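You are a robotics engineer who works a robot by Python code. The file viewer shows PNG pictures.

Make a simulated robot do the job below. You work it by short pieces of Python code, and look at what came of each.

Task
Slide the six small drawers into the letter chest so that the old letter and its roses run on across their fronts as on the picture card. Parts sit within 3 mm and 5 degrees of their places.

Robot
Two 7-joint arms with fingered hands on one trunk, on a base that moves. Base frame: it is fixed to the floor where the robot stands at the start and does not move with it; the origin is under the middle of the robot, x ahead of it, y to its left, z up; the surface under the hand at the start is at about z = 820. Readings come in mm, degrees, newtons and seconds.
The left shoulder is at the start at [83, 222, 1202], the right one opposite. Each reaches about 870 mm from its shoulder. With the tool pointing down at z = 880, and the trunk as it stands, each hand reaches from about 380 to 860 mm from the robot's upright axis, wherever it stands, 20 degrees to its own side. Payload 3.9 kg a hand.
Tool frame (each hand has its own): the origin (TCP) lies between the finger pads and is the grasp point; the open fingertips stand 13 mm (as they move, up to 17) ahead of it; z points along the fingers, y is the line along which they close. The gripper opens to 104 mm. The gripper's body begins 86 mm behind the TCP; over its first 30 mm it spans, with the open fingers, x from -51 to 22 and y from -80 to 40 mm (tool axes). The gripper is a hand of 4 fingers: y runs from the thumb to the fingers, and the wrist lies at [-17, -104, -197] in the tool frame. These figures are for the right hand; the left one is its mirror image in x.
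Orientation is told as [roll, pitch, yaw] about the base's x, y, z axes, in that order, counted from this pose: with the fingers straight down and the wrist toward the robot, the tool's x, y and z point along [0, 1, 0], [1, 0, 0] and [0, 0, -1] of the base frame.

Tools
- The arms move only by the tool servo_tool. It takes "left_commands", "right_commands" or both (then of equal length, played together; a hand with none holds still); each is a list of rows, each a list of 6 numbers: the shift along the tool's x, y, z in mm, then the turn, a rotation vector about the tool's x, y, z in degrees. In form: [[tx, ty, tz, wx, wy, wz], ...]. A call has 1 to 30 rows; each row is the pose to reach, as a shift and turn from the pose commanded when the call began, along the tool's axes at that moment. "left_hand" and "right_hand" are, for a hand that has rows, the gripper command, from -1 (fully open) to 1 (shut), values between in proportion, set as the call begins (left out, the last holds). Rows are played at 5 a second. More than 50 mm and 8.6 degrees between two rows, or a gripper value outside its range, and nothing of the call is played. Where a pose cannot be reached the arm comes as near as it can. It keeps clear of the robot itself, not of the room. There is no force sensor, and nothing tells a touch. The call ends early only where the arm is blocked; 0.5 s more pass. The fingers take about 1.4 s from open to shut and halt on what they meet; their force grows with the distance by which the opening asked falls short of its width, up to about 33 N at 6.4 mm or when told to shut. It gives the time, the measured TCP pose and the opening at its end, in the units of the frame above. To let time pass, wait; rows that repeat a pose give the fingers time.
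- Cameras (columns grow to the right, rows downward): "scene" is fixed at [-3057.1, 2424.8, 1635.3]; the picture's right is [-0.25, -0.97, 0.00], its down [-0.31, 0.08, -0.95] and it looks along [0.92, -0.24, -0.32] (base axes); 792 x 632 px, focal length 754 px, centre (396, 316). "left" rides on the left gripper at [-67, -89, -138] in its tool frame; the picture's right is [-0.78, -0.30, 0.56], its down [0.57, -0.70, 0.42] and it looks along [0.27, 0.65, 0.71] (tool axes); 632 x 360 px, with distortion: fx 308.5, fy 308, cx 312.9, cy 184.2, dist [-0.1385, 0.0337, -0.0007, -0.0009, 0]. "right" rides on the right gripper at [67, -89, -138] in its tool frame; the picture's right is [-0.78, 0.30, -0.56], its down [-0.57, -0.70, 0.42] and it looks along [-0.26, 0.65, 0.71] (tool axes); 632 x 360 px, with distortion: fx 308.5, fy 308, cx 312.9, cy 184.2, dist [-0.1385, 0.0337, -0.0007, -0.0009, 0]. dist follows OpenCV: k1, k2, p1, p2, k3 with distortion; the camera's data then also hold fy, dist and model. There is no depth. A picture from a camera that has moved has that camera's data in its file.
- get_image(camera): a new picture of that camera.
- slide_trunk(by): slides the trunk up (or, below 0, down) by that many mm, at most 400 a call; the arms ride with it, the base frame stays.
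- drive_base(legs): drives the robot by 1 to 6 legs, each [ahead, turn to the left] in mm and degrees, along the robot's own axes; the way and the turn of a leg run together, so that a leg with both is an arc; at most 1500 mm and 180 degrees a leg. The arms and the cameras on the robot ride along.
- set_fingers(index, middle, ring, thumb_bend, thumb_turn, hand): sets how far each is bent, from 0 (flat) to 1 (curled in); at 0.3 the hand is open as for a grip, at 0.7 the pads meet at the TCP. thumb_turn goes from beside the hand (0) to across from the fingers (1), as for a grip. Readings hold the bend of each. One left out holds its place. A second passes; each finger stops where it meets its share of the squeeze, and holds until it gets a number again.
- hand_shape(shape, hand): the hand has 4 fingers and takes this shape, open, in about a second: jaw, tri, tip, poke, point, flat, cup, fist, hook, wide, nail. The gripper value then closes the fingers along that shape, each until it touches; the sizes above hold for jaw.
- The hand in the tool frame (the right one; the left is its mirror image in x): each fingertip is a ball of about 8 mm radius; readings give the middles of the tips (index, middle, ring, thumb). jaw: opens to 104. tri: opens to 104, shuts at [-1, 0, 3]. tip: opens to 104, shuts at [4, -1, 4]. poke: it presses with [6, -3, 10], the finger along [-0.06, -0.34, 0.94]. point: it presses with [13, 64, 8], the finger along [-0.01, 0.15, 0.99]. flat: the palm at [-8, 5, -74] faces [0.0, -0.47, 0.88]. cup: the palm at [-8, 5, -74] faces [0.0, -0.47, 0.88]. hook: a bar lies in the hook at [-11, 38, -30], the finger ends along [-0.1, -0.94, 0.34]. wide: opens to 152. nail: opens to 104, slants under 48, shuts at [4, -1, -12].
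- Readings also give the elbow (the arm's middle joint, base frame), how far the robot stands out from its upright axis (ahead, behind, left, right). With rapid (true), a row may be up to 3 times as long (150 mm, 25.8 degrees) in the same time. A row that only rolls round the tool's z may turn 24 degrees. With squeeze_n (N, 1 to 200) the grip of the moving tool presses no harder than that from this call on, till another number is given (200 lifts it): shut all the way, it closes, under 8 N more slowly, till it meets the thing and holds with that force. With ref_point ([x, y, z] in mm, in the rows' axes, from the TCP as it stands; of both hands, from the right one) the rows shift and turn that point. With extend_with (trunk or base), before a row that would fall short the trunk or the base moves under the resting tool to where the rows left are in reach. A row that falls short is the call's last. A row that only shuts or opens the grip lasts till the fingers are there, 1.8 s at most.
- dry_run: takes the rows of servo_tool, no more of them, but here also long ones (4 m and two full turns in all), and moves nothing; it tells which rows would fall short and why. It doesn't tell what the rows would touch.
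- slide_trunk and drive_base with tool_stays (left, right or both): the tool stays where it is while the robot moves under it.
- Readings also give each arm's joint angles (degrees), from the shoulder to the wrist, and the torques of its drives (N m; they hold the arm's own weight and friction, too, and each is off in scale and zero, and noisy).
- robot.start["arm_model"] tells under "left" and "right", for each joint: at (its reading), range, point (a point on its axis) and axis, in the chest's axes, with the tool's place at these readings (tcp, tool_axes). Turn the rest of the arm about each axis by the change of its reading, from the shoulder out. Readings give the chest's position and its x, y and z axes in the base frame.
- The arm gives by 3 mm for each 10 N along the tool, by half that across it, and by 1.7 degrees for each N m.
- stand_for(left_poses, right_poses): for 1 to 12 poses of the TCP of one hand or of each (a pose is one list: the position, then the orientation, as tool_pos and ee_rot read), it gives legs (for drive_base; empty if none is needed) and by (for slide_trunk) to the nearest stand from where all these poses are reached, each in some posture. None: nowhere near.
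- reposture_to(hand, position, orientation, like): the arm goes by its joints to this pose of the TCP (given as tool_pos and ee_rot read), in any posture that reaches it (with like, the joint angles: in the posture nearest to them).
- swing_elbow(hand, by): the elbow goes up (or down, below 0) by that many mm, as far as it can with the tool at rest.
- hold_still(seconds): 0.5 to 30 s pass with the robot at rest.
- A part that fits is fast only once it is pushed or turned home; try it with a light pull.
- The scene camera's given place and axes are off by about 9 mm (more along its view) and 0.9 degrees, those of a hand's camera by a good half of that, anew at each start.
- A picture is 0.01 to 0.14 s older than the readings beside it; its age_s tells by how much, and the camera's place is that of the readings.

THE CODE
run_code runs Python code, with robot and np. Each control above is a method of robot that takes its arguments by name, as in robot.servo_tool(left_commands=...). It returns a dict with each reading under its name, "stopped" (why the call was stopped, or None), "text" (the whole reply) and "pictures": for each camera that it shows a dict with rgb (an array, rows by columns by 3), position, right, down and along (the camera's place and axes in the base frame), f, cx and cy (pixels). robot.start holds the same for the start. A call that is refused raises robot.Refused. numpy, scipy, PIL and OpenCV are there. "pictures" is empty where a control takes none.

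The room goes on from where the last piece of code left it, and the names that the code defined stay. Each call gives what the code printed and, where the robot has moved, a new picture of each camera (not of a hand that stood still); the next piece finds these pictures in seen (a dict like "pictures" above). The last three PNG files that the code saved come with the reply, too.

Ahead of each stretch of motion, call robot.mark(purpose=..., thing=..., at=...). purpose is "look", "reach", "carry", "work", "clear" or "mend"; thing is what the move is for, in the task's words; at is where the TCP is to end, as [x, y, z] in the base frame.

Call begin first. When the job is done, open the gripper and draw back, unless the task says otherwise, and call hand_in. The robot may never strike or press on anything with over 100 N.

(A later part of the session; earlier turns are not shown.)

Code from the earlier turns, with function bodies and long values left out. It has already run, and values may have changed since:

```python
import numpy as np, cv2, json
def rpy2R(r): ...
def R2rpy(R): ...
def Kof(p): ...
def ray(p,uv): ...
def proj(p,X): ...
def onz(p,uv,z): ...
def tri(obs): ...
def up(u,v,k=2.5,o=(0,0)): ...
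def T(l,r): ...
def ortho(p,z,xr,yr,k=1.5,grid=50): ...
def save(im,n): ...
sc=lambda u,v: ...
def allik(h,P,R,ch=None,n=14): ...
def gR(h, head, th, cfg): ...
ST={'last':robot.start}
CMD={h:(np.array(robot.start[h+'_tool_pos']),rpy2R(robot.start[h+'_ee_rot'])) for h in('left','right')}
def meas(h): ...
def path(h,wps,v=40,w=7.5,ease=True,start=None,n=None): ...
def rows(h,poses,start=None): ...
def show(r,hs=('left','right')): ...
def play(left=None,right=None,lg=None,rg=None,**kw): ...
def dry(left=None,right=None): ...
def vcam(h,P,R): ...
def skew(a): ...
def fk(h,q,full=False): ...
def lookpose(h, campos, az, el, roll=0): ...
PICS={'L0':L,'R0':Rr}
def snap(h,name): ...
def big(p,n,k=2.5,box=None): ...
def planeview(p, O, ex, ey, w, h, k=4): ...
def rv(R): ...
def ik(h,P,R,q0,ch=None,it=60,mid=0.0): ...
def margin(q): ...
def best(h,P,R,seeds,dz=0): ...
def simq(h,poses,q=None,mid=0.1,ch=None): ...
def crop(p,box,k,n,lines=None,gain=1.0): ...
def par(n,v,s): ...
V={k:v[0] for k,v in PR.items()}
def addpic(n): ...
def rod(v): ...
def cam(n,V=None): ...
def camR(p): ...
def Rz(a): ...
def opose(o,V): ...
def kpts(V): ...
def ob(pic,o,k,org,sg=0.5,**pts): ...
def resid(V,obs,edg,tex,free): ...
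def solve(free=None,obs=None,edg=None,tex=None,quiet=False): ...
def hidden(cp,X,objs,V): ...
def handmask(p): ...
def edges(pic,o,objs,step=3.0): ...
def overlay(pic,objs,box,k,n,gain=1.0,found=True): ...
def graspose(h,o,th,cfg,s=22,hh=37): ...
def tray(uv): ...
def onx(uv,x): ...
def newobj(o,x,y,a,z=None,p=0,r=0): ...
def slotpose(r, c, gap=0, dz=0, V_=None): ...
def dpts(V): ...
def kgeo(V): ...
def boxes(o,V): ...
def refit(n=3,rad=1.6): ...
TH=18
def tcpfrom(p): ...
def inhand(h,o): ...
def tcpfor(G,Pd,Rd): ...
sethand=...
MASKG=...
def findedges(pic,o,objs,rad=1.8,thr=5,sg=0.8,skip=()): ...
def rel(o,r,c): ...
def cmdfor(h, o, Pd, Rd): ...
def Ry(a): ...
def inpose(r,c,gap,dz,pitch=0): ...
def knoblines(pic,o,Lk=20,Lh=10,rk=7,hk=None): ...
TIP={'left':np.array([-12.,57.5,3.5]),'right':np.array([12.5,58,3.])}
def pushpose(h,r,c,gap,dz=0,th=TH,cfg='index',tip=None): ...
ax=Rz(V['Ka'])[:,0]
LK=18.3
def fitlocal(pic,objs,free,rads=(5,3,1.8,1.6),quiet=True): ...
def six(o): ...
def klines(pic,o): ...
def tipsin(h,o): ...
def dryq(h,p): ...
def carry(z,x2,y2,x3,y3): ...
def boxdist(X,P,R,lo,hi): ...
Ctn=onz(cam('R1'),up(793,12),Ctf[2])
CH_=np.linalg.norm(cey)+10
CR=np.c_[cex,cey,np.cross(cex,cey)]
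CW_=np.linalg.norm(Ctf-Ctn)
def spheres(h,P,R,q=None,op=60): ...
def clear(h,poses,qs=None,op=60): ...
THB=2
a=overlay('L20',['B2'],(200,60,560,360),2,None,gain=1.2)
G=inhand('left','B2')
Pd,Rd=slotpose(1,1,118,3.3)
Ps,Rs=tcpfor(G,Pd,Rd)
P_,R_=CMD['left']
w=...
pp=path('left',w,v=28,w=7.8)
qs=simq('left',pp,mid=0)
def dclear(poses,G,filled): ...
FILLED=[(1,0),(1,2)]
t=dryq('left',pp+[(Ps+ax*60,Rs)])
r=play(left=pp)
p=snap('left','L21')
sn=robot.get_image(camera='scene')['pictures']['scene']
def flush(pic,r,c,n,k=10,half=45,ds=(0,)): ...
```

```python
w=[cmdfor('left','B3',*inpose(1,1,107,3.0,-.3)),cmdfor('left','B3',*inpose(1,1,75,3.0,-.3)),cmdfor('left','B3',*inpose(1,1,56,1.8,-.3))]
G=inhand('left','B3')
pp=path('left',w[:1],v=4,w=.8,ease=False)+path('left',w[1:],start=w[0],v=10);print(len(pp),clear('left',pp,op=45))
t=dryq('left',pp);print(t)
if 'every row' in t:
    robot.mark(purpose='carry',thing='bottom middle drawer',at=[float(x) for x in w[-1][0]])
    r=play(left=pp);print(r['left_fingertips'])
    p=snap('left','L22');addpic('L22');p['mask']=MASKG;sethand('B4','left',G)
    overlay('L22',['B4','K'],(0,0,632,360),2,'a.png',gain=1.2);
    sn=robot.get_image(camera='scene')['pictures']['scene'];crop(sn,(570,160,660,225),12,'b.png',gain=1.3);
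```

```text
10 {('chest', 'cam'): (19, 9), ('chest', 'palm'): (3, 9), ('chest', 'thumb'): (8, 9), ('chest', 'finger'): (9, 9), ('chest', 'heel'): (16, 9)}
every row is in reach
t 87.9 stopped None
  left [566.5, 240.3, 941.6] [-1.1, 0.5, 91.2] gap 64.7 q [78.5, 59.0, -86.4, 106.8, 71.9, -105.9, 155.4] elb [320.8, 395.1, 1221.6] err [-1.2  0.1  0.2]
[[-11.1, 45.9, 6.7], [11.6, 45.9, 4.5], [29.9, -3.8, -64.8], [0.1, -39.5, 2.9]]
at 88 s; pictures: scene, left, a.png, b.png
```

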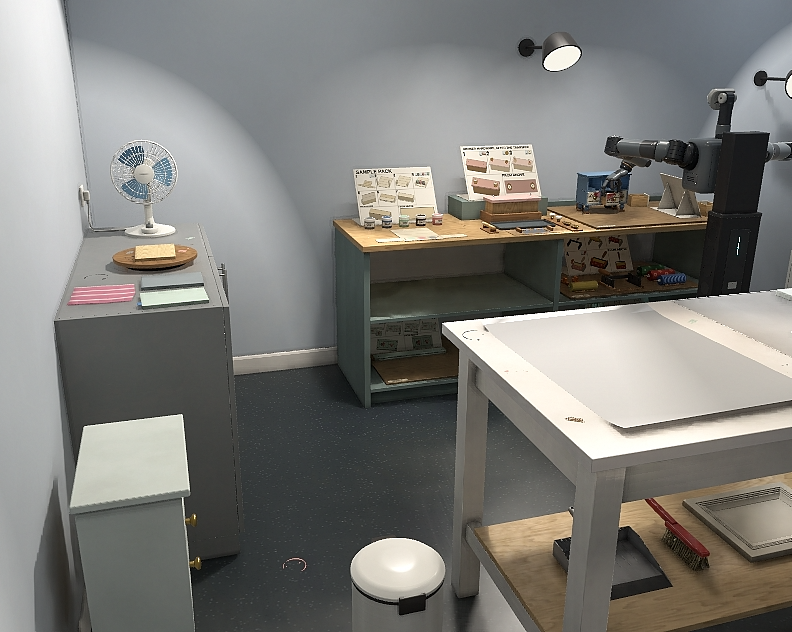

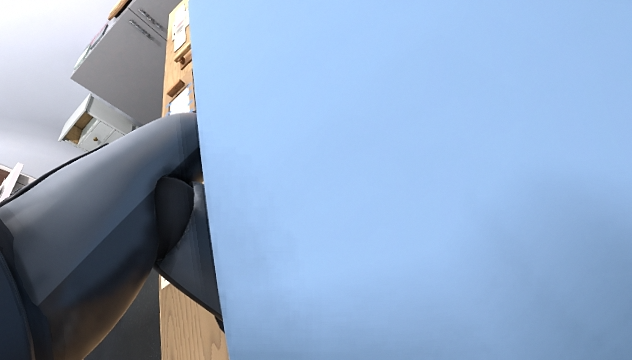

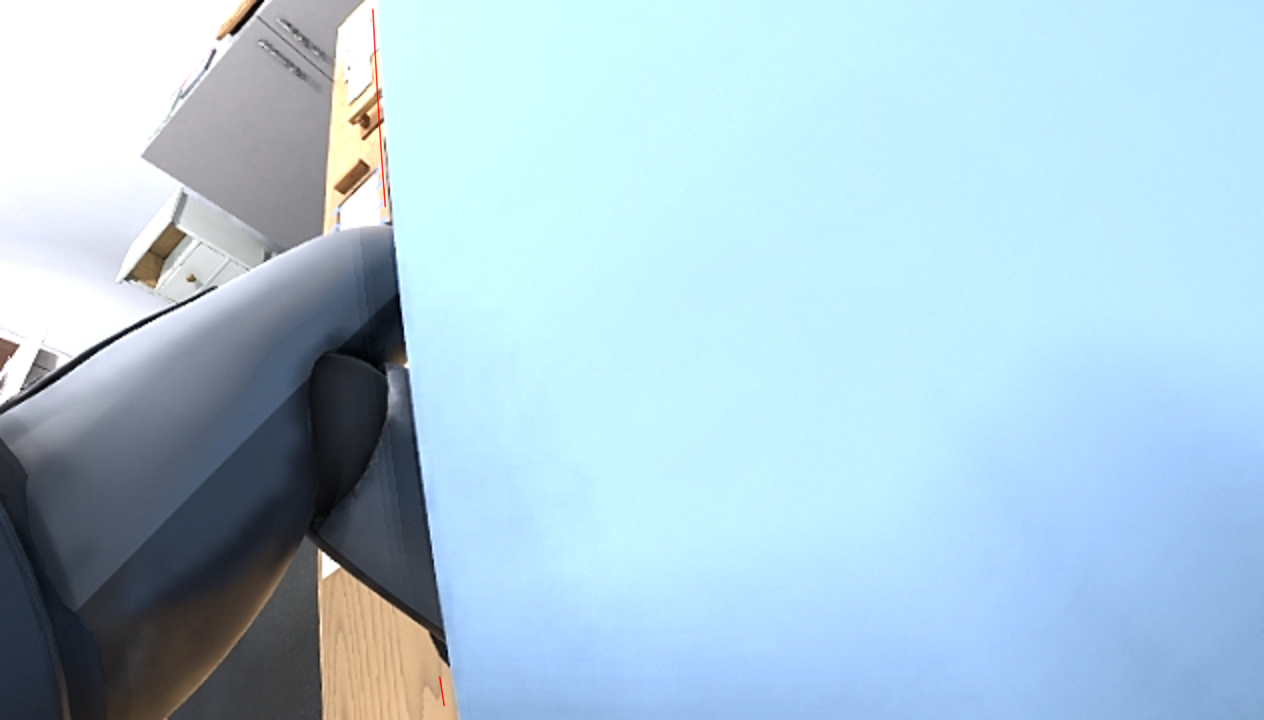

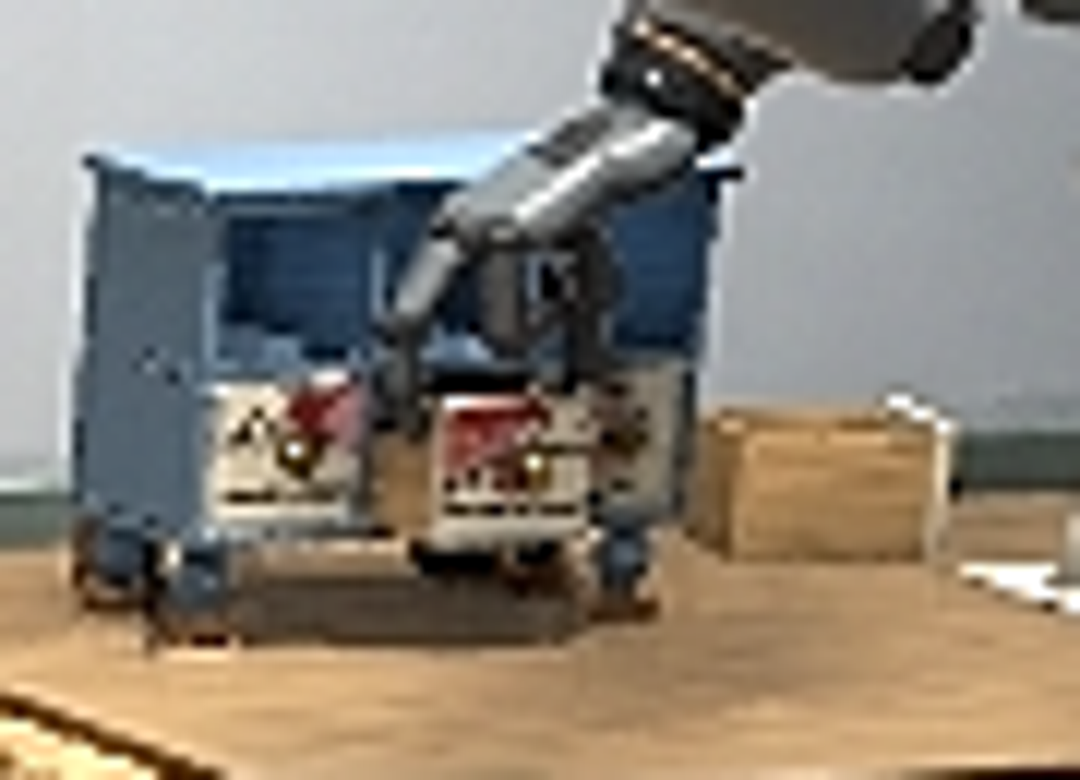

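```python
def pushpose(h,r,c,gap,dz=0,th=TH,cfg='index',tip=None,dyaw=0,rad=7.8):
    P,R=slotpose(r,c,gap);Rt=gR(h,V['Ka']+dyaw,th,cfg);tip=TIP[h] if tip is None else tip
    return P+R@np.array([-LK-rad,0,V['Hf']/2+dz])-Rt@tip,Rt
def letgo(h,n=3): P,R=CMD[h];return [(P+[0,0,.4*(i+1)],R) for i in range(n)]
P_,R_=CMD['left'];kwB=dict(th=15,dyaw=-16)
pre=pushpose('left',1,1,56+5+8,-10,**kwB);lg_=letgo('left')
ppl=lg_+path('left',[(P_-ax*55+[0,0,2],gR('left',0,5,'index')),((P_-ax*86)*.6+pre[0]*.4,gR('left',-8,11,'index')),pre],v=25,start=lg_[-1])
qs=simq('left',ppl,mid=0);print(pre[0],qs[-1][0].round(),clear('left',ppl[3:],qs[3:]))
print(dryq('left',ppl+[pushpose('left',1,1,0,0,**kwB)]))
Pk,Rk=slotpose(1,1)
print([tuple(((p_+r_@TIP['left']-Pk)@Rk).round().astype(int).tolist()) for p_,r_ in ppl])
PgF,RgF=graspose('right','F',3,'index',40,54);PhF=PgF+[0,-3,62]
ppr=path('right',[(np.array([490,-290,1010]),rpy2R([-15,-3,103])),(PhF,RgF)],v=30);qs=simq('right',ppr+[(PgF,RgF)],mid=0)
print(len(ppl),len(ppr),qs[-1][0].round(),clear('right',ppr+[(PgF,RgF)],qs));print(dryq('right',ppr+[(PgF,RgF)]))
```

```text
[477.5 188.  906.8] [  72.   64.  -95.  135.   47. -102.  172.] {('chest', 'heel'): (29, 0), ('chest', 'palm'): (16, 0), ('chest', 'cam'): (22, 0), ('chest', 'thumb'): (20, 0), ('chest', 'finger'): (21, 0)}
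every row is in reach
[(-18, 55, 54), (-18, 55, 54), (-18, 55, 55), (-31, 55, 55), (-55, 55, 56), (-77, 53, 57), (-94, 42, 49), (-97, 22, 36), (-96, 7, 27), (-95, 0, 23)]
10 10 [ 38.  87. -63.  98. -50.  60.  91.] {('card', 'finger'): (21, 10)}
every row is in reach
at 88 s; pictures: scene
```

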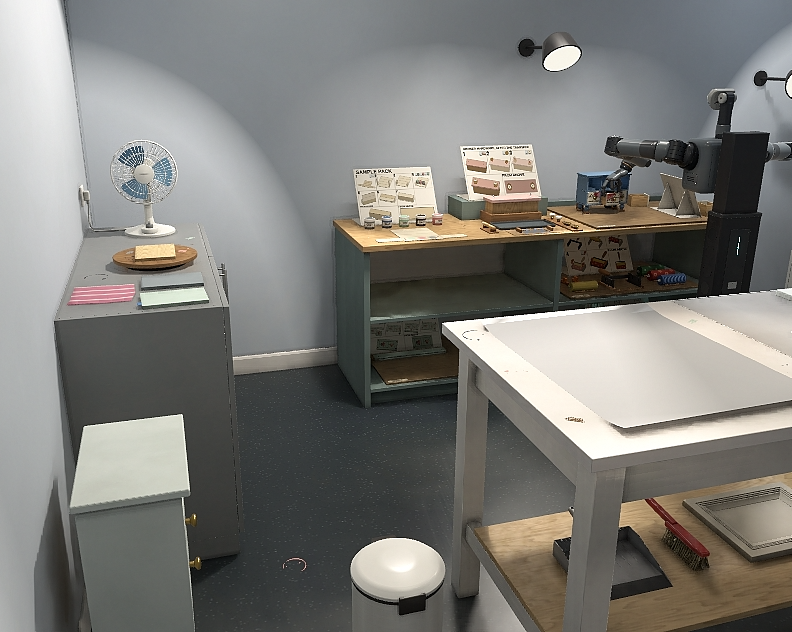

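```python
bst=None
for dy in(-20,-30,-40):
  for th in(5,10,15):
    kw=dict(th=th,dyaw=dy);pre=pushpose('left',1,1,56+5+8,-10,**kw)
    pl=lg_+path('left',[(P_-ax*55+[0,0,2],gR('left',0,3,'index')),((P_-ax*86)*.6+pre[0]*.4+[4,0,0],gR('left',dy*.5,th*.7,'index')),pre],v=25,start=lg_[-1])
    en=pushpose('left',1,1,0,0,**kw);qs=simq('left',pl+[en],mid=0);m=min(margin(q) for q,_,_ in qs)
    print(dy,th,round(m,1),qs[-2][0].round(),clear('left',[en]))
```

```text
-20 5 7.8 [  74.   64.  -93.  132.   56. -103.  161.] {('chest', 'cam'): (21, 0), ('chest', 'finger'): (17, 0)}
-20 10 7.1 [  73.   65.  -94.  135.   50. -101.  165.] {('chest', 'finger'): (17, 0)}
-20 15 3.4 [  72.   67.  -96.  137.   44. -100.  169.] {('chest', 'finger'): (17, 0)}
-30 5 6.7 [ 73.  69. -95. 137.  48. -98. 153.] {('chest', 'finger'): (17, 0)}
-30 10 4.5 [ 72.  71. -97. 139.  42. -96. 157.] {('chest', 'finger'): (17, 0)}
-30 15 2.8 [ 70.  73. -99. 141.  35. -94. 160.] {('chest', 'finger'): (17, 0)}
-40 5 2.8 [ 72.  75. -98. 141.  40. -93. 145.] {('chest', 'finger'): (16, 0)}
-40 10 1.0 [ 70.  77. -99. 143.  33. -89. 148.] {('chest', 'finger'): (17, 0)}
-40 15 0.5 [  68.   79. -101.  144.   26.  -86.  151.] {('chest', 'finger'): (17, 0)}
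at 88 s; pictures: none, as the robot has not moved
```

```python
kwB=dict(th=7,dyaw=-25);pre=pushpose('left',1,1,56+5+8,-10,**kwB)
ppl=lg_+path('left',[(P_-ax*55+[0,0,2],gR('left',0,3,'index')),((P_-ax*86)*.6+pre[0]*.4+[3,0,0],gR('left',-11,5,'index')),pre],v=25,start=lg_[-1])
print([tuple(((p_+r_@TIP['left']-Pk)@Rk).round().astype(int).tolist()) for p_,r_ in ppl])
ppr=path('right',[(np.array([490,-290,1010]),rpy2R([-15,-3,103])),(PhF,RgF)],v=30,n=max(len(ppl),10))
t=dryq('left',ppl+[pushpose('left',1,1,0,0,**kwB)]);print(t)
if 'every row' in t:
    robot.mark(purpose='reach',thing='knob of the bottom middle drawer',at=[float(x) for x in pre[0]])
    r=play(left=ppl,right=ppr,lg=-1);print(r['left_fingertips'])
    p=snap('left','L23');addpic('L23');p=snap('right','R2');addpic('R2')
    P,R=slotpose(1,1,56,-7);newobj('B5',P[0],P[1],V['Ka'],P[2],-8.4,0)
    fitlocal('L23',['B5','K'],six('B5'),rads=(3,1.8,1.4),quiet=False);rel('B5',1,1)
    P,R=opose('B5',V);kn=P+R@[-LK,0,V['Hf']/2];Pt,Rt=meas('left');tip=Pt+Rt@np.array(ST['last']['left_fingertips'][0]);print('knob',kn,'tip',tip)
    overlay('L23',['B5','K'],(200,0,632,360),3,'a.png',gain=1.2);overlay('R2',['F'],(0,0,432,360),3,'b.png',gain=1.3);
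```

```text
[(-18, 55, 54), (-18, 55, 54), (-18, 55, 55), (-29, 55, 55), (-51, 55, 56), (-71, 55, 57), (-86, 47, 52), (-94, 34, 43), (-96, 19, 33), (-96, 6, 26), (-95, 0, 23)]
every row is in reach
t 92.8 stopped None
  left [468.9, 193.0, 908.0] [-6.9, 0.1, 66.8] gap 104.1 q [71.8, 66.8, -93.7, 135.8, 49.1, -100.5, 158.1] elb [284.6, 429.9, 1212.9] err [-0.5  0.2 -0.6]
  right [438.9, -268.4, 948.7] [3.0, 0.1, 90.6] gap 103.7 q [40.0, 92.1, -57.9, 101.5, -48.4, 64.7, 94.1] elb [159.2, -500.4, 1227.2] err [-0.4 -0.4 -1.3]
[[-12.3, 58.9, 3.0], [10.3, 60.0, 3.6], [30.8, -7.0, -53.0], [0.7, -60.0, 0.8]]
{'B5x': (541.95, 0.28), 'B5y': (243.38, 0.49), 'B5z': (877.61, 0.41), 'B5a': (1.39, 0.17), 'B5p': (-8.69, 0.17), 'B5r': (0.22, 0.16), 'L23pt0': (-0.91, 0.23), 'L23pt1': (0.13, 0.22), 'L23pt2': (-0.1, 0.17), 'L23pr0': (-0.0, 0.06), 'L23pr1': (-0.03, 0.05), 'L23pr2': (-0.02, 0.05)}
B5 front [-57.49, 0.13, -7.11] back [41.04, -0.84, 7.95] yaw,pitch,roll [-0.57, -8.69, 0.22]
knob [518.9 242.7 907.1] tip [503.7 242.2 906.4]
at 93 s; pictures: scene, right, left, a.png, b.png
```

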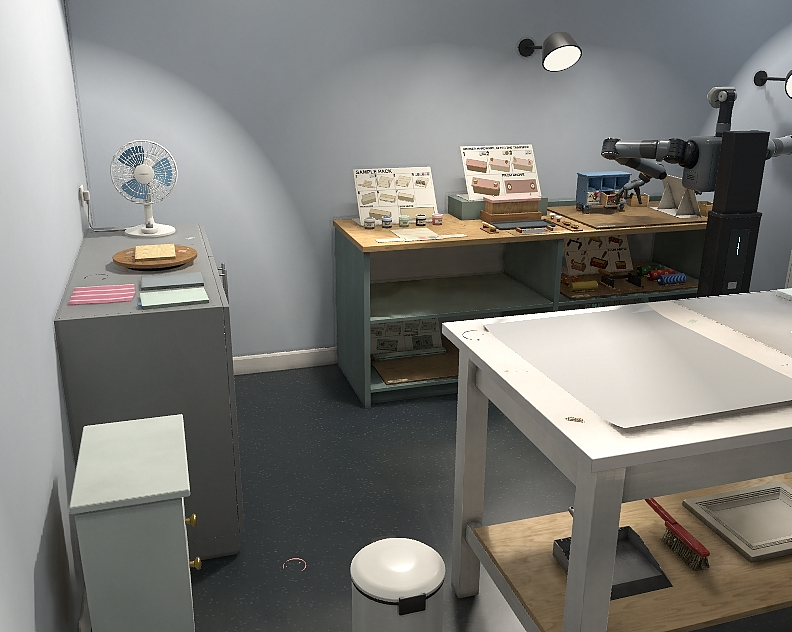

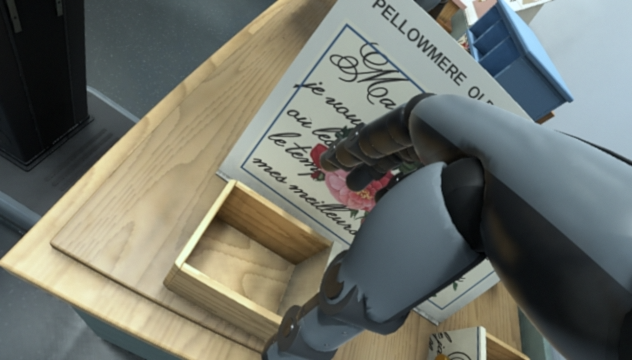

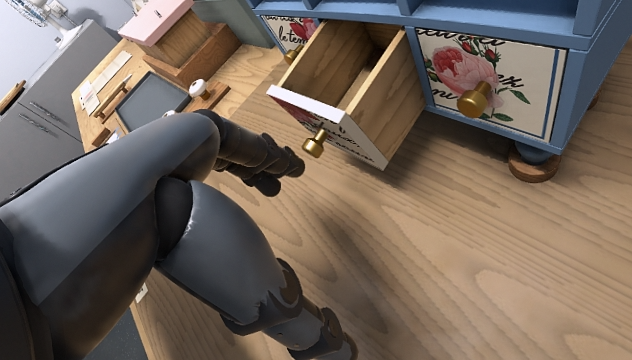

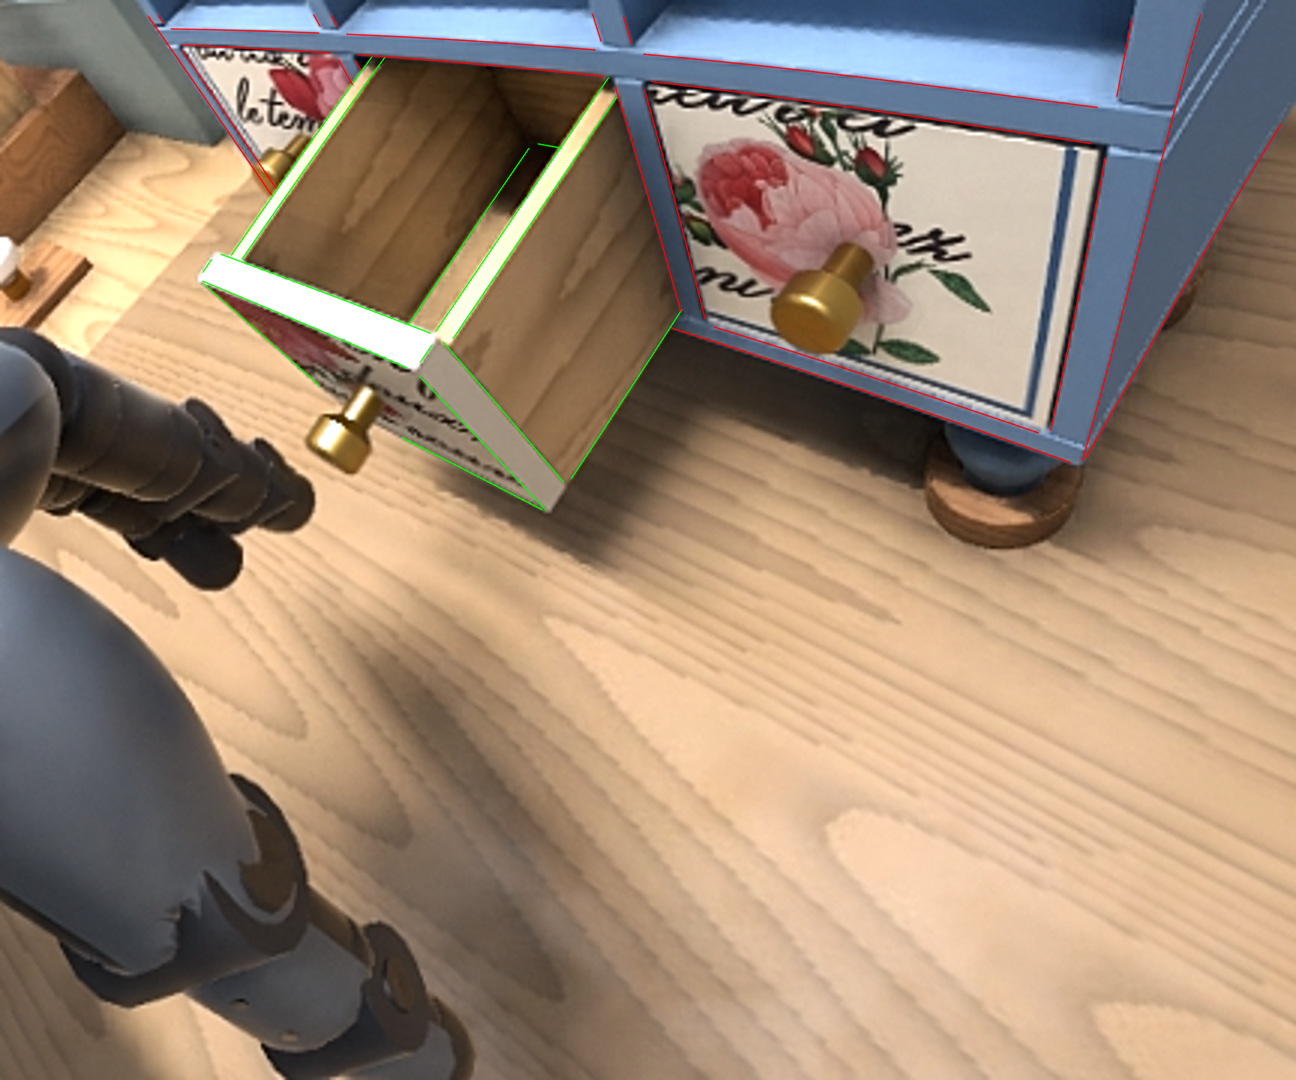

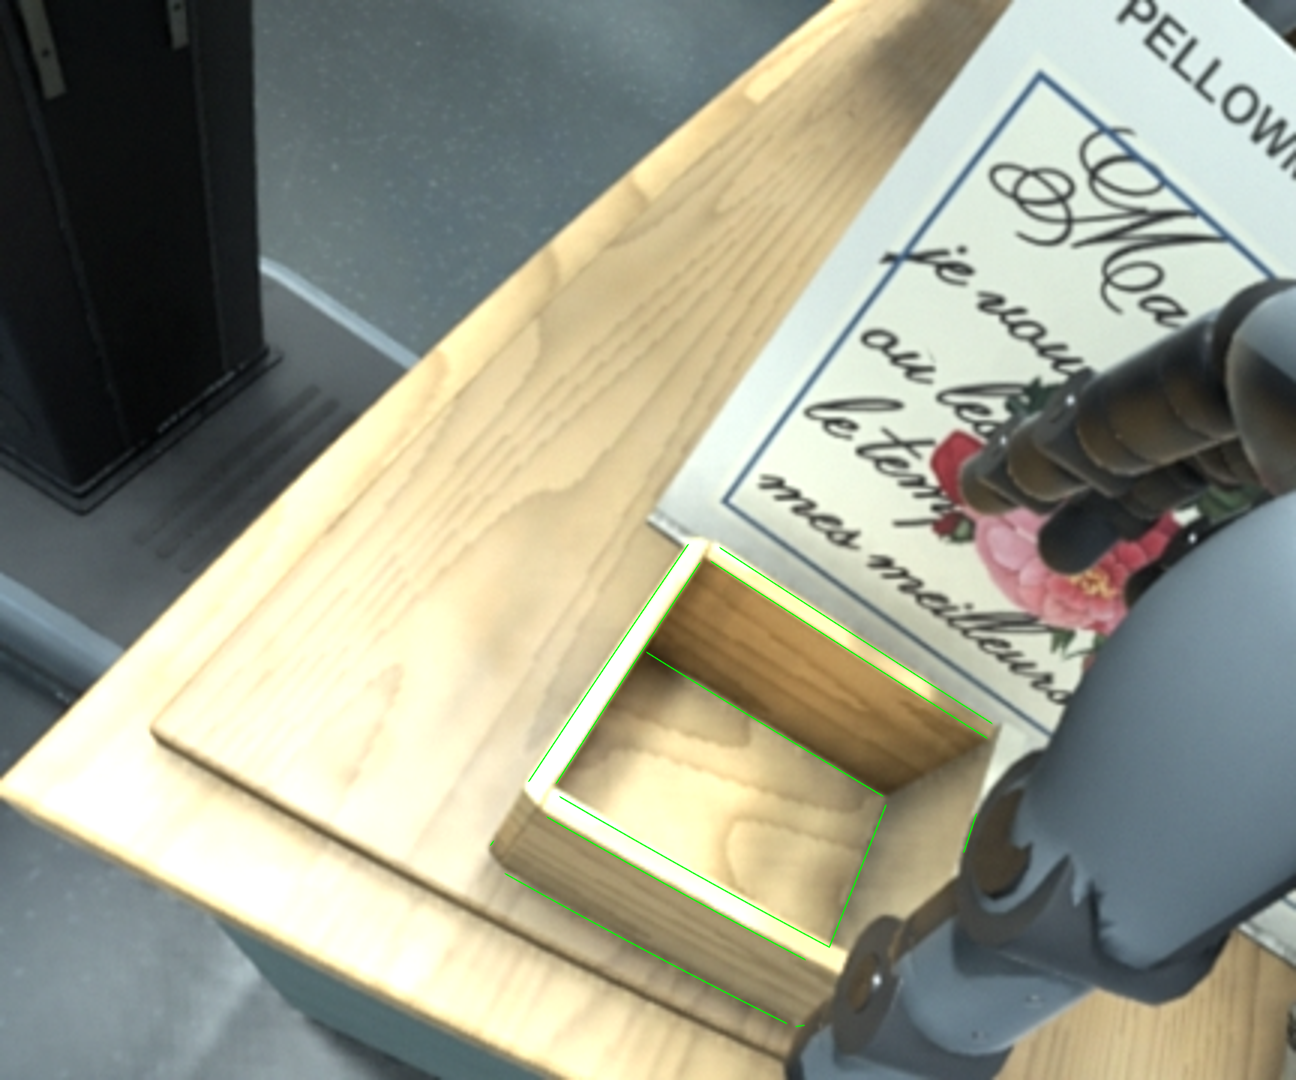

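```python
fitlocal('R2',['F'],['Fx','Fy','Fa'],rads=(2.5,1.6),quiet=False)
PgF,RgF=graspose('right','F',3,'index',45,53.5)
TIP['left']=np.array(ST['last']['left_fingertips'][0])
w=[pushpose('left',1,1,60,-10,**kwB),pushpose('left',1,1,30,-3.5,**kwB),pushpose('left',1,1,0,-.5,**kwB)]
ppl=path('left',w,v=10);ppr=path('right',[(PgF+[0,0,35],RgF),(PgF,RgF)],v=15,n=len(ppl))
t=dryq('left',ppl);t2=dryq('right',ppr);print(t,t2)
if 'every row' in t and 'every row' in t2:
    robot.mark(purpose='work',thing='bottom middle drawer',at=[float(x) for x in w[-1][0]])
    r=play(left=ppl,right=ppr);print(r['left_fingertips'])
    p=snap('left','L24');addpic('L24');p=snap('right','R3');addpic('R3')
    fitlocal('L24',['K'],[],rads=(1.8,1.2),quiet=False)
    flush('L24',1,1,'a.png',7,60);overlay('R3',['F'],(0,0,432,360),3,'b.png',gain=1.3);
```

```text
{'Fx': (479.18, 0.6), 'Fy': (-264.14, 0.65), 'Fa': (180.08, 0.23), 'R2pt0': (0.14, 0.46), 'R2pt1': (-0.12, 0.47), 'R2pt2': (-0.19, 0.42), 'R2pr0': (0.03, 0.07), 'R2pr1': (0.06, 0.07), 'R2pr2': (-0.02, 0.08)}
every row is in reach every row is in reach
t 95.0 stopped None
  left [539.1, 196.4, 919.1] [-7.0, 0.1, 67.1] gap 104.0 q [74.1, 62.6, -91.0, 122.7, 52.1, -96.7, 149.8] elb [304.8, 415.4, 1216.2] err [0.4 1.4 0.8]
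  right [434.3, -264.2, 888.3] [3.0, 0.1, 90.1] gap 103.7 q [36.1, 87.0, -60.8, 98.8, -51.5, 59.2, 91.2] elb [165.9, -497.8, 1196.5] err [0.1 0.  0.8]
[[-12.3, 58.9, 3.0], [10.3, 60.0, 3.6], [30.8, -7.0, -53.0], [0.7, -60.0, 0.8]]
{'L24pt0': (-0.12, 0.13), 'L24pt1': (0.52, 0.13), 'L24pt2': (0.05, 0.11), 'L24pr0': (0.01, 0.04), 'L24pr1': (0.02, 0.04), 'L24pr2': (0.11, 0.04)}
px per mm depth [ 0.9 -1.1]
at 95 s; pictures: scene, right, left, a.png, b.png
```

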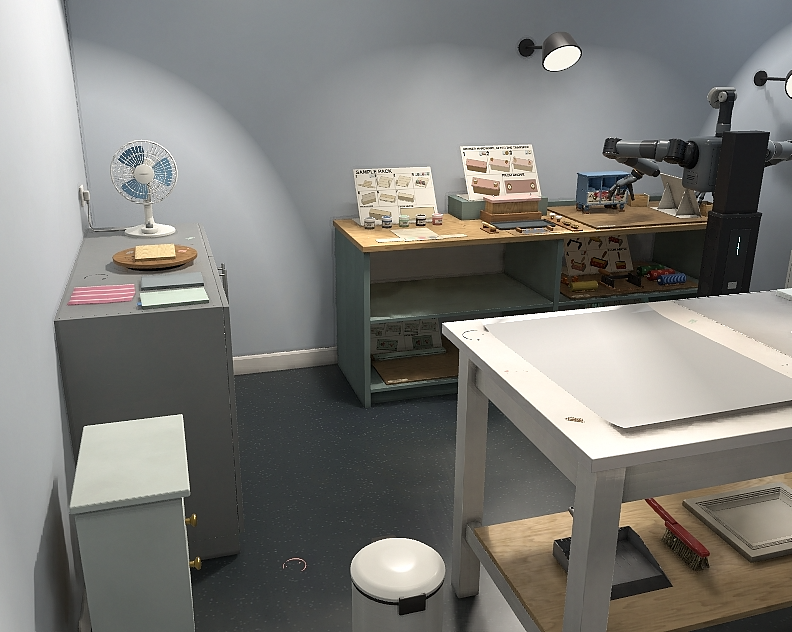

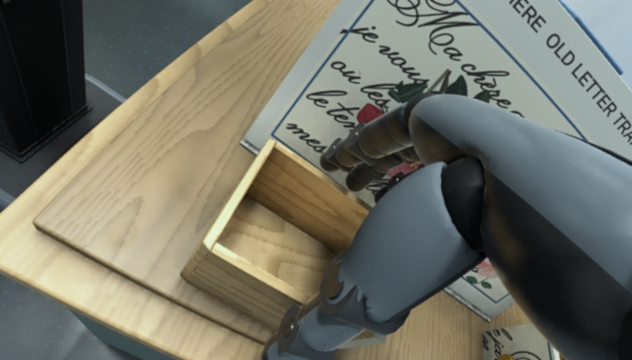

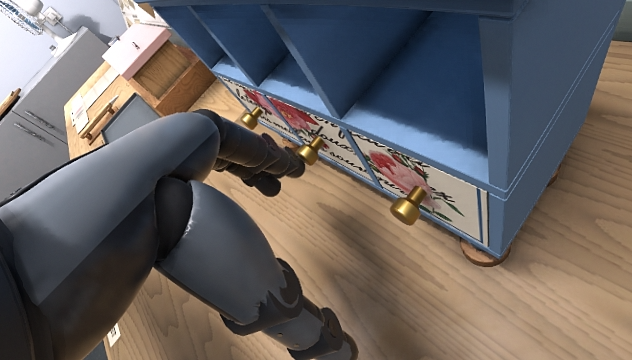

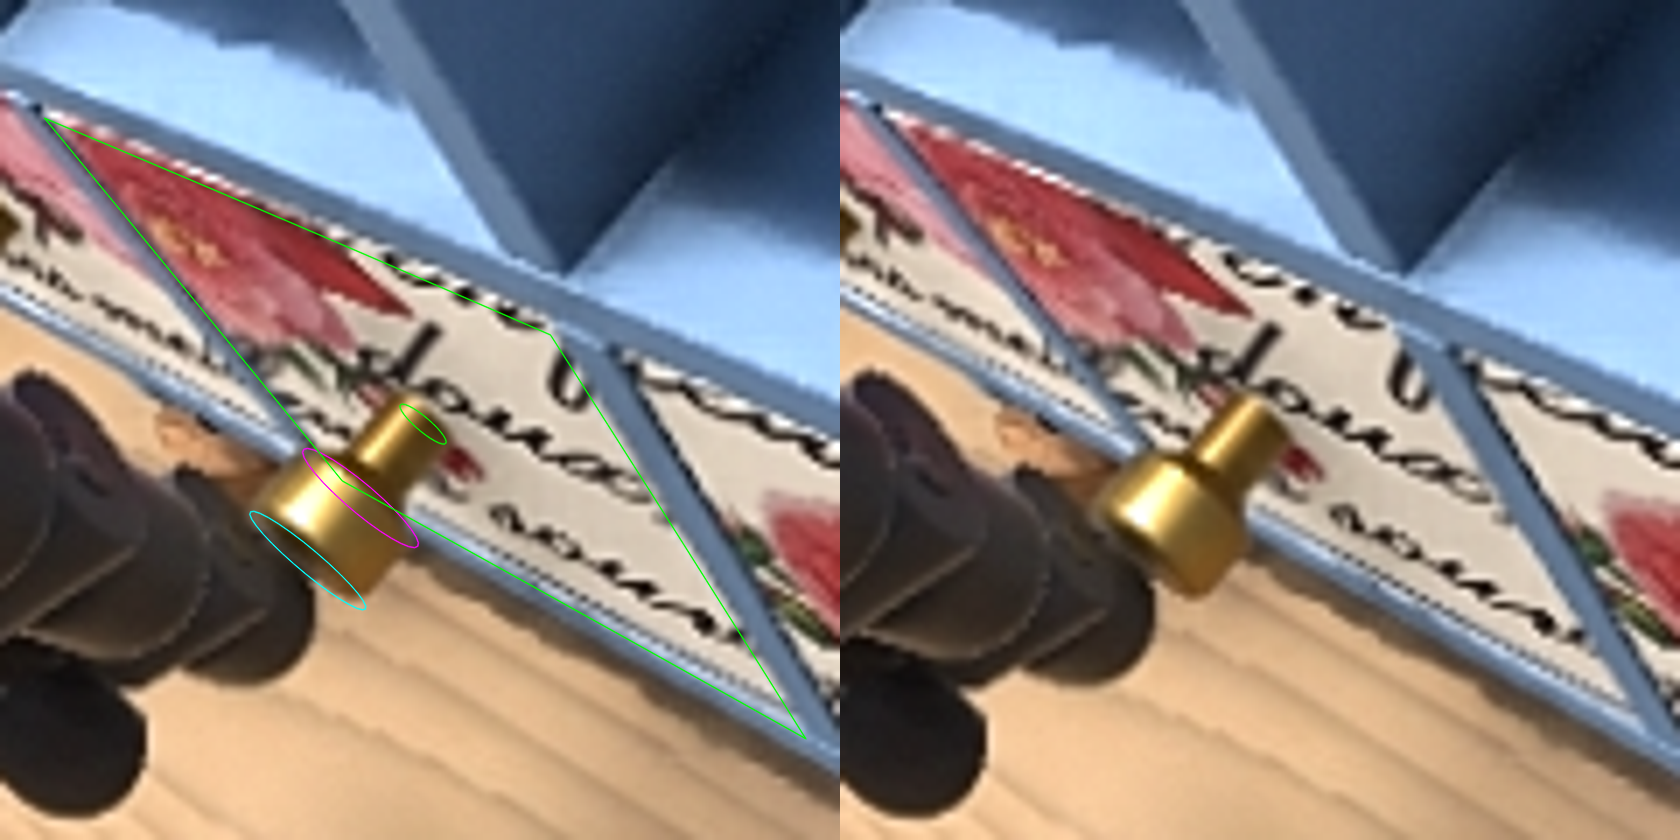

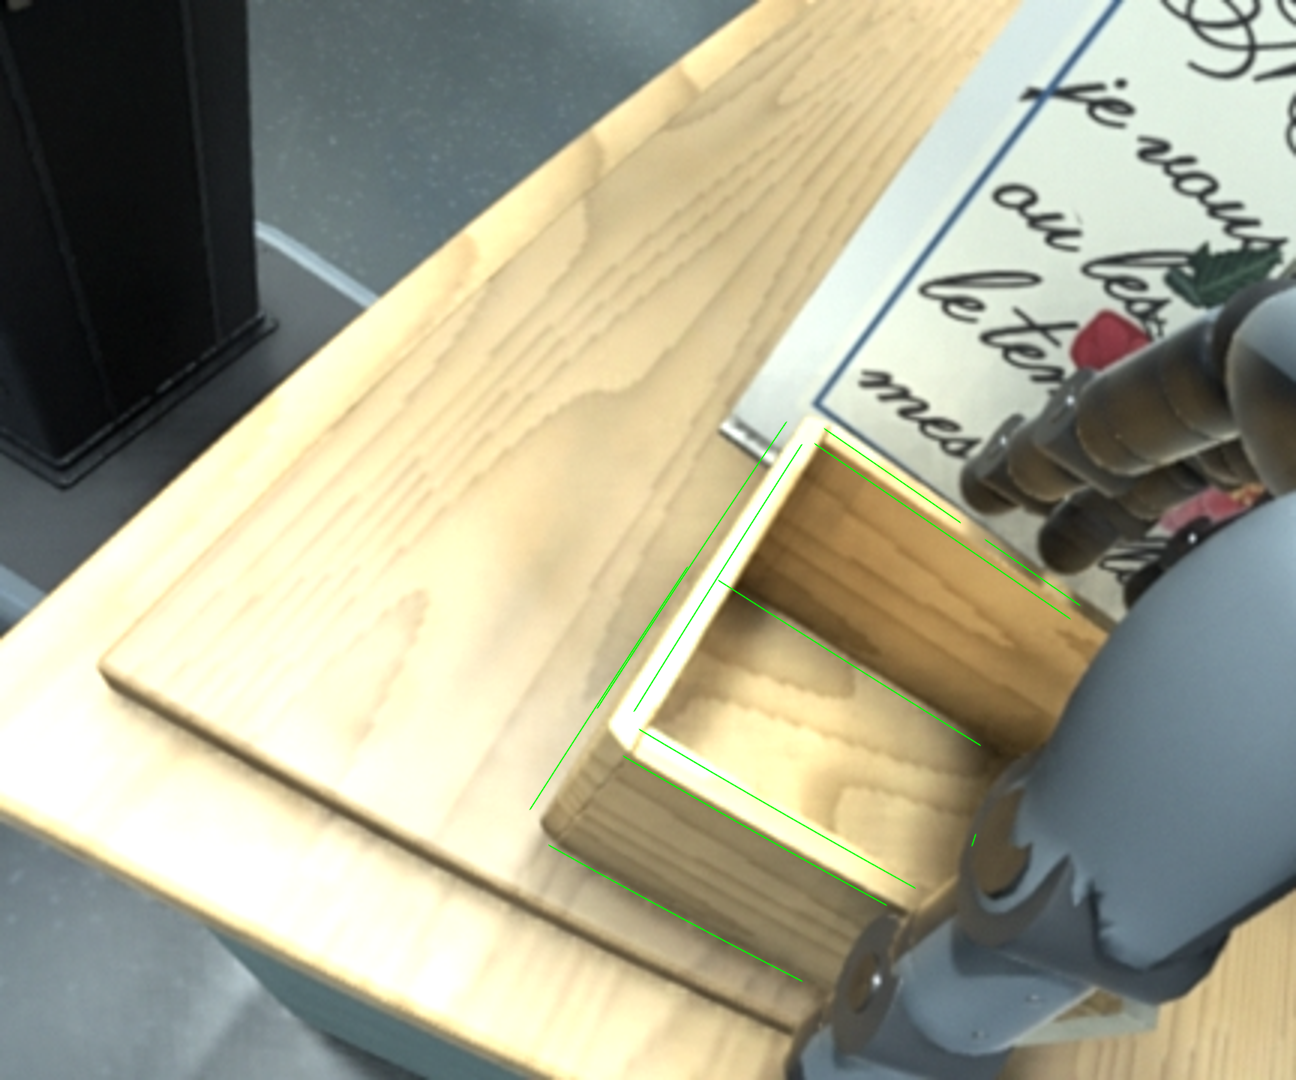

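```python
FILLED=[(1,0),(1,1),(1,2)]
G=inhand('right','F')
HS=140.;Rst=Rz(HS);Pst=np.array([470,120,V['zt']])-Rst@[45,0,0]
Pt_,Rt_=tcpfor(G,Pst+[0,0,0.5],Rst);print(Pt_,R2rpy(Rt_))
P_,R_=CMD['right']
def gi(h): return gR('right',h,3,'index')
w=[(P_+[4,-2,80],R_),(np.array([475,-215,1098]),gi(172)),(np.array([490,-100,1122]),gi(162)),(np.array([485,20,1090]),gi(150)),(Pt_+[0,-4,75],Rt_),(Pt_+[0,0,22],Rt_)]
ppr=path('right',w,v=42)+path('right',[(Pt_,Rt_)],start=w[-1],v=8,ease=False)
qs=simq('right',ppr,mid=0);print(len(ppr),clear('right',ppr,qs,op=45),dclear(ppr,G,FILLED))
for (p_,r_),(q,ep,er) in list(zip(ppr,qs))[::3]: print(p_.round(),q.round(),round(ep,1))
print(dryq('right',ppr))
Pl,Rl=CMD['left'];Pw=np.array([485,400,990.]);Rw=gR('left',HS-15,18,'ring')
ppl=path('left',[(Pl-ax*28+[0,4,8],Rl),(np.array([492,290,970]),rpy2R([5,5,52])),(Pw,Rw)],v=35);ql=simq('left',ppl,mid=0)
print(len(ppl),ql[-1][0].round(),clear('left',ppl[1:],ql[1:]),dryq('left',ppl))
def armgap(pl,ql,pr,qr):
    n=max(len(pl),len(pr));b=(999,)
    for i in range(n):
        a=spheres('left',*pl[min(i,len(pl)-1)],ql[min(i,len(pl)-1)][0]);c=spheres('right',*pr[min(i,len(pr)-1)],qr[min(i,len(pr)-1)][0])
        D=np.linalg.norm(np.array([s[1] for s in a])[:,None]-np.array([s[1] for s in c])[None],axis=2)-np.array([s[2] for s in a])[:,None]-np.array([s[2] for s in c])[None]
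        j,k=np.unravel_index(D.argmin(),D.shape)
        if D.min()<b[0]:b=(round(D.min()),i,a[j][0],c[k][0])
    return b
print(armgap(ppl,ql,ppr,qs))
```

```text
[470.1 119.9 888.8] [ 3.   0.1 50. ]
21 {} {'card': (31, 9)}
[ 435. -265.  908.] [ 37.  89. -60. 100. -51.  61.  92.] 0.0
[ 451. -255. 1031.] [ 47.  94. -54. 102. -47.  70. 104.] 0.0
[ 483. -175. 1112.] [ 63.  84. -53. 101. -54.  71. 131.] 0.0
[ 489.  -51. 1116.] [ 75.  70. -60. 103. -69.  63. 161.] 0.0
[ 480.   59. 1061.] [101.  56. -90. 103. -77.  42. 172.] 13.7
[470. 117. 953.] [ 129.   27. -137.  104.  -25.   -1.  172.] 0.0
[470. 120. 903.] [ 123.   22. -138.  101.  -25.   -6.  171.] 0.0
right hand would fall short: row 13, 14, 15, 16, 17, 18, 19, 20, 21 (row 13: the arm would meet the other arm; short by 44.0 mm and 4.0 degrees; another posture of the arm reaches the last pose; with extend_with the robot looks fo
9 [ 75. 101. -92. 134.  49. -81.  89.] {} every row is in reach
(96, 14, 'cam', 'finger')
at 95 s; pictures: scene
```

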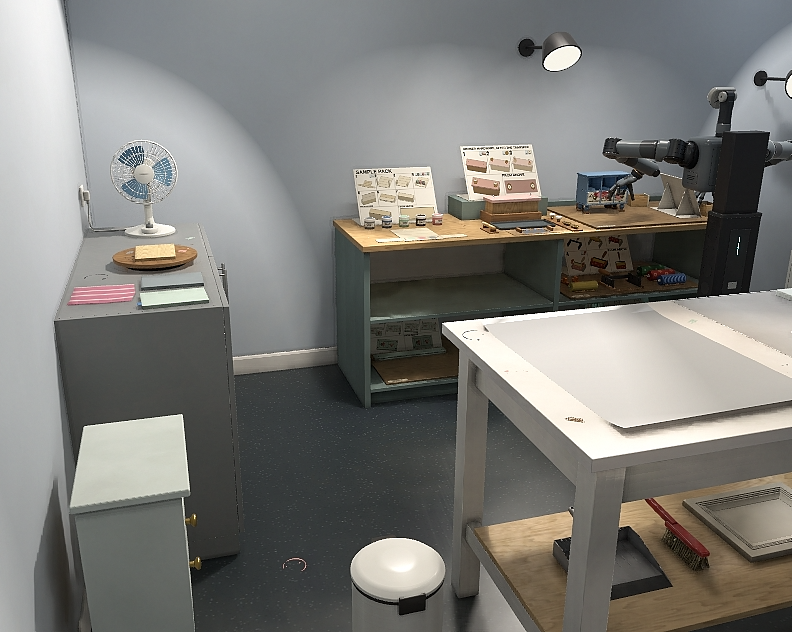

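```python
def dry2(pl,pr):
    n=max(len(pl),len(pr));pl=list(pl)+[pl[-1]]*(n-len(pl));pr=list(pr)+[pr[-1]]*(n-len(pr))
    ii=[int(round(i)) for i in np.linspace(0,n-1,min(n,30))]
    r=robot.dry_run(left_commands=rows('left',[pl[i] for i in ii]),right_commands=rows('right',[pr[i] for i in ii]))
    return ' | '.join(l[:200] for l in r['text'].split('\n') if 'fingertips' not in l)
def planF(HS,xy):
    Rst=Rz(HS);Pst=np.array([*xy,V['zt']])-Rst@[45,0,0];Pt_,Rt_=tcpfor(G,Pst+[0,0,0.5],Rst)
    w=[(P_+[4,-2,80],R_),(np.array([465,-215,1098]),gi(180)),(np.array([475,-100,1122]),gi(180)),(np.array([465,15,1090]),gi((180+HS)/2)),(Pt_+[0,-4,75],Rt_),(Pt_+[0,0,22],Rt_)]
    return path('right',w,v=42)+path('right',[(Pt_,Rt_)],start=w[-1],v=8,ease=False),Pst,Rst
for HS,xy in[(180,(440,110)),(170,(440,110)),(160,(440,110))]:
    ppr,Pst,Rst=planF(HS,xy);qs=simq('right',ppr,mid=0)
    Pw=np.array([470,400,985.]);Rw=gR('left',150,20,'ring')
    ppl=path('left',[(Pl-ax*28+[0,4,8],Rl),(np.array([485,290,965]),rpy2R([5,3,60])),(Pw,Rw)],v=35);ql=simq('left',ppl,mid=0)
    print(HS,qs[-1][0].round(),min(margin(q) for q,_,_ in qs).round(),clear('right',ppr,qs,op=45),dclear(ppr,G,FILLED),armgap(ppl,ql,ppr,qs));print('   ',dry2(ppl,ppr))
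    print('   left pick',best('left',Pst+Rst@[25,0,53],gR('left',HS,29,'ring'),[[99,39,-108,108,115,-96,163]]).round(),clear('left',[(Pst+Rst@[25,0,53],gR('left',HS,29,'ring'))]))
```

```text
180 [ 67.  36. -77.  87. -81.  47. 145.] 22.0 {} {'card': (31, 9)} (116, 14, 'cam', 'finger')
    every row is in reach
   left pick [ 106.   27. -118.   92.  122.  -94.  147.] {}
170 [ 69.  38. -79.  92. -89.  42. 162.] 7.0 {} {'card': (32, 9)} (115, 14, 'cam', 'finger')
    every row is in reach
   left pick [ 107.   26. -118.   95.  116.  -93.  144.] {}
160 [  47.   30.  -53.   96. -117.   61.  172.] 0.0 {('card', 'fore'): (4, 20)} {'card': (32, 9)} (115, 14, 'cam', 'finger')
    every row is in reach
   left pick [ 108.   26. -118.   99.  110.  -92.  140.] {}
at 95 s; pictures: scene
```

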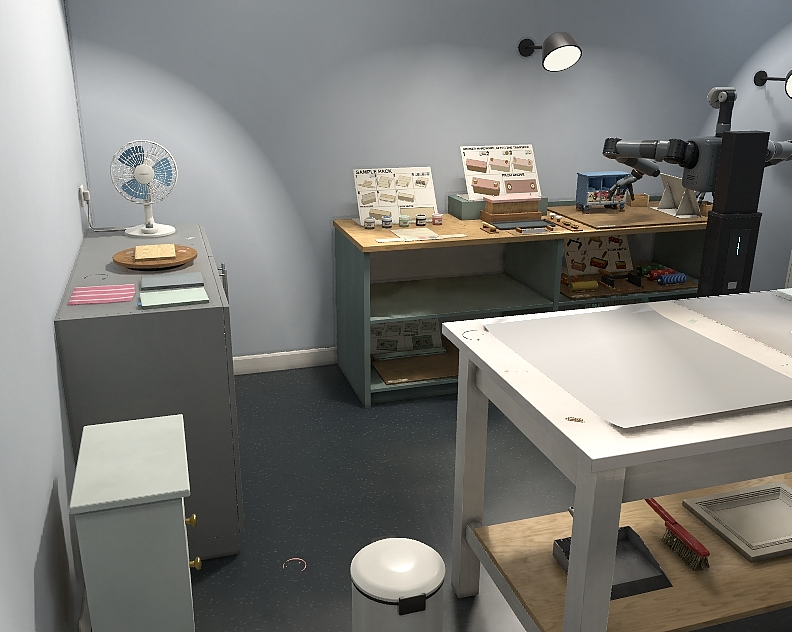

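```python
robot.mark(purpose='reach',thing='top middle drawer',at=[float(x) for x in PgF])
r=play(right=[CMD['right']],rg=1);print(r['right_fingertips'],r['right_bend'])
MASKGR=[[(630-x,y-12) if y<360 else (630-x,360) for x,y in MASKG[0]]]
p=snap('right','R4');addpic('R4');p['mask']=MASKGR
newobj('F2',V['Fx']+2,V['Fy'],V['Fa'],V['zt'],0,0)
fitlocal('R4',['F2'],six('F2'),rads=(3.5,2,1.4),quiet=False);tipsin('right','F2')
overlay('R4',['F2'],(130,100,432,360),4,'a.png',gain=1.0);
```

```text
t 97.1 stopped None
  right [434.2, -264.5, 888.4] [3.1, 0.1, 90.1] gap 71.3 q [36.1, 87.1, -60.8, 98.9, -51.6, 59.1, 91.3] elb [165.3, -500.5, 1202.2] err [ 0.  -0.3  0.9]
[[11.4, 42.7, 4.3], [-11.0, 43.9, 3.3], [-33.1, 43.0, 0.7], [0.1, -43.9, 3.1]] [0.43, 0.43, 0.43, 0.44, 0.99]
{'F2x': (481.81, 0.61), 'F2y': (-265.1, 0.61), 'F2z': (836.83, 0.63), 'F2a': (180.07, 0.2), 'F2p': (-0.17, 0.21), 'F2r': (-0.11, 0.17), 'R4pt0': (-0.0, 0.5), 'R4pt1': (0.0, 0.5), 'R4pt2': (0.0, 0.5), 'R4pr0': (0.0, 0.08), 'R4pr1': (-0.0, 0.08), 'R4pr2': (0.0, 0.08)}
tips in drawer [[59.4, -43.4, 47.6], [37.0, -44.7, 47.4], [14.8, -43.8, 48.9], [48.0, 43.2, 48.5]]
at 97 s; pictures: scene, right, a.png
```

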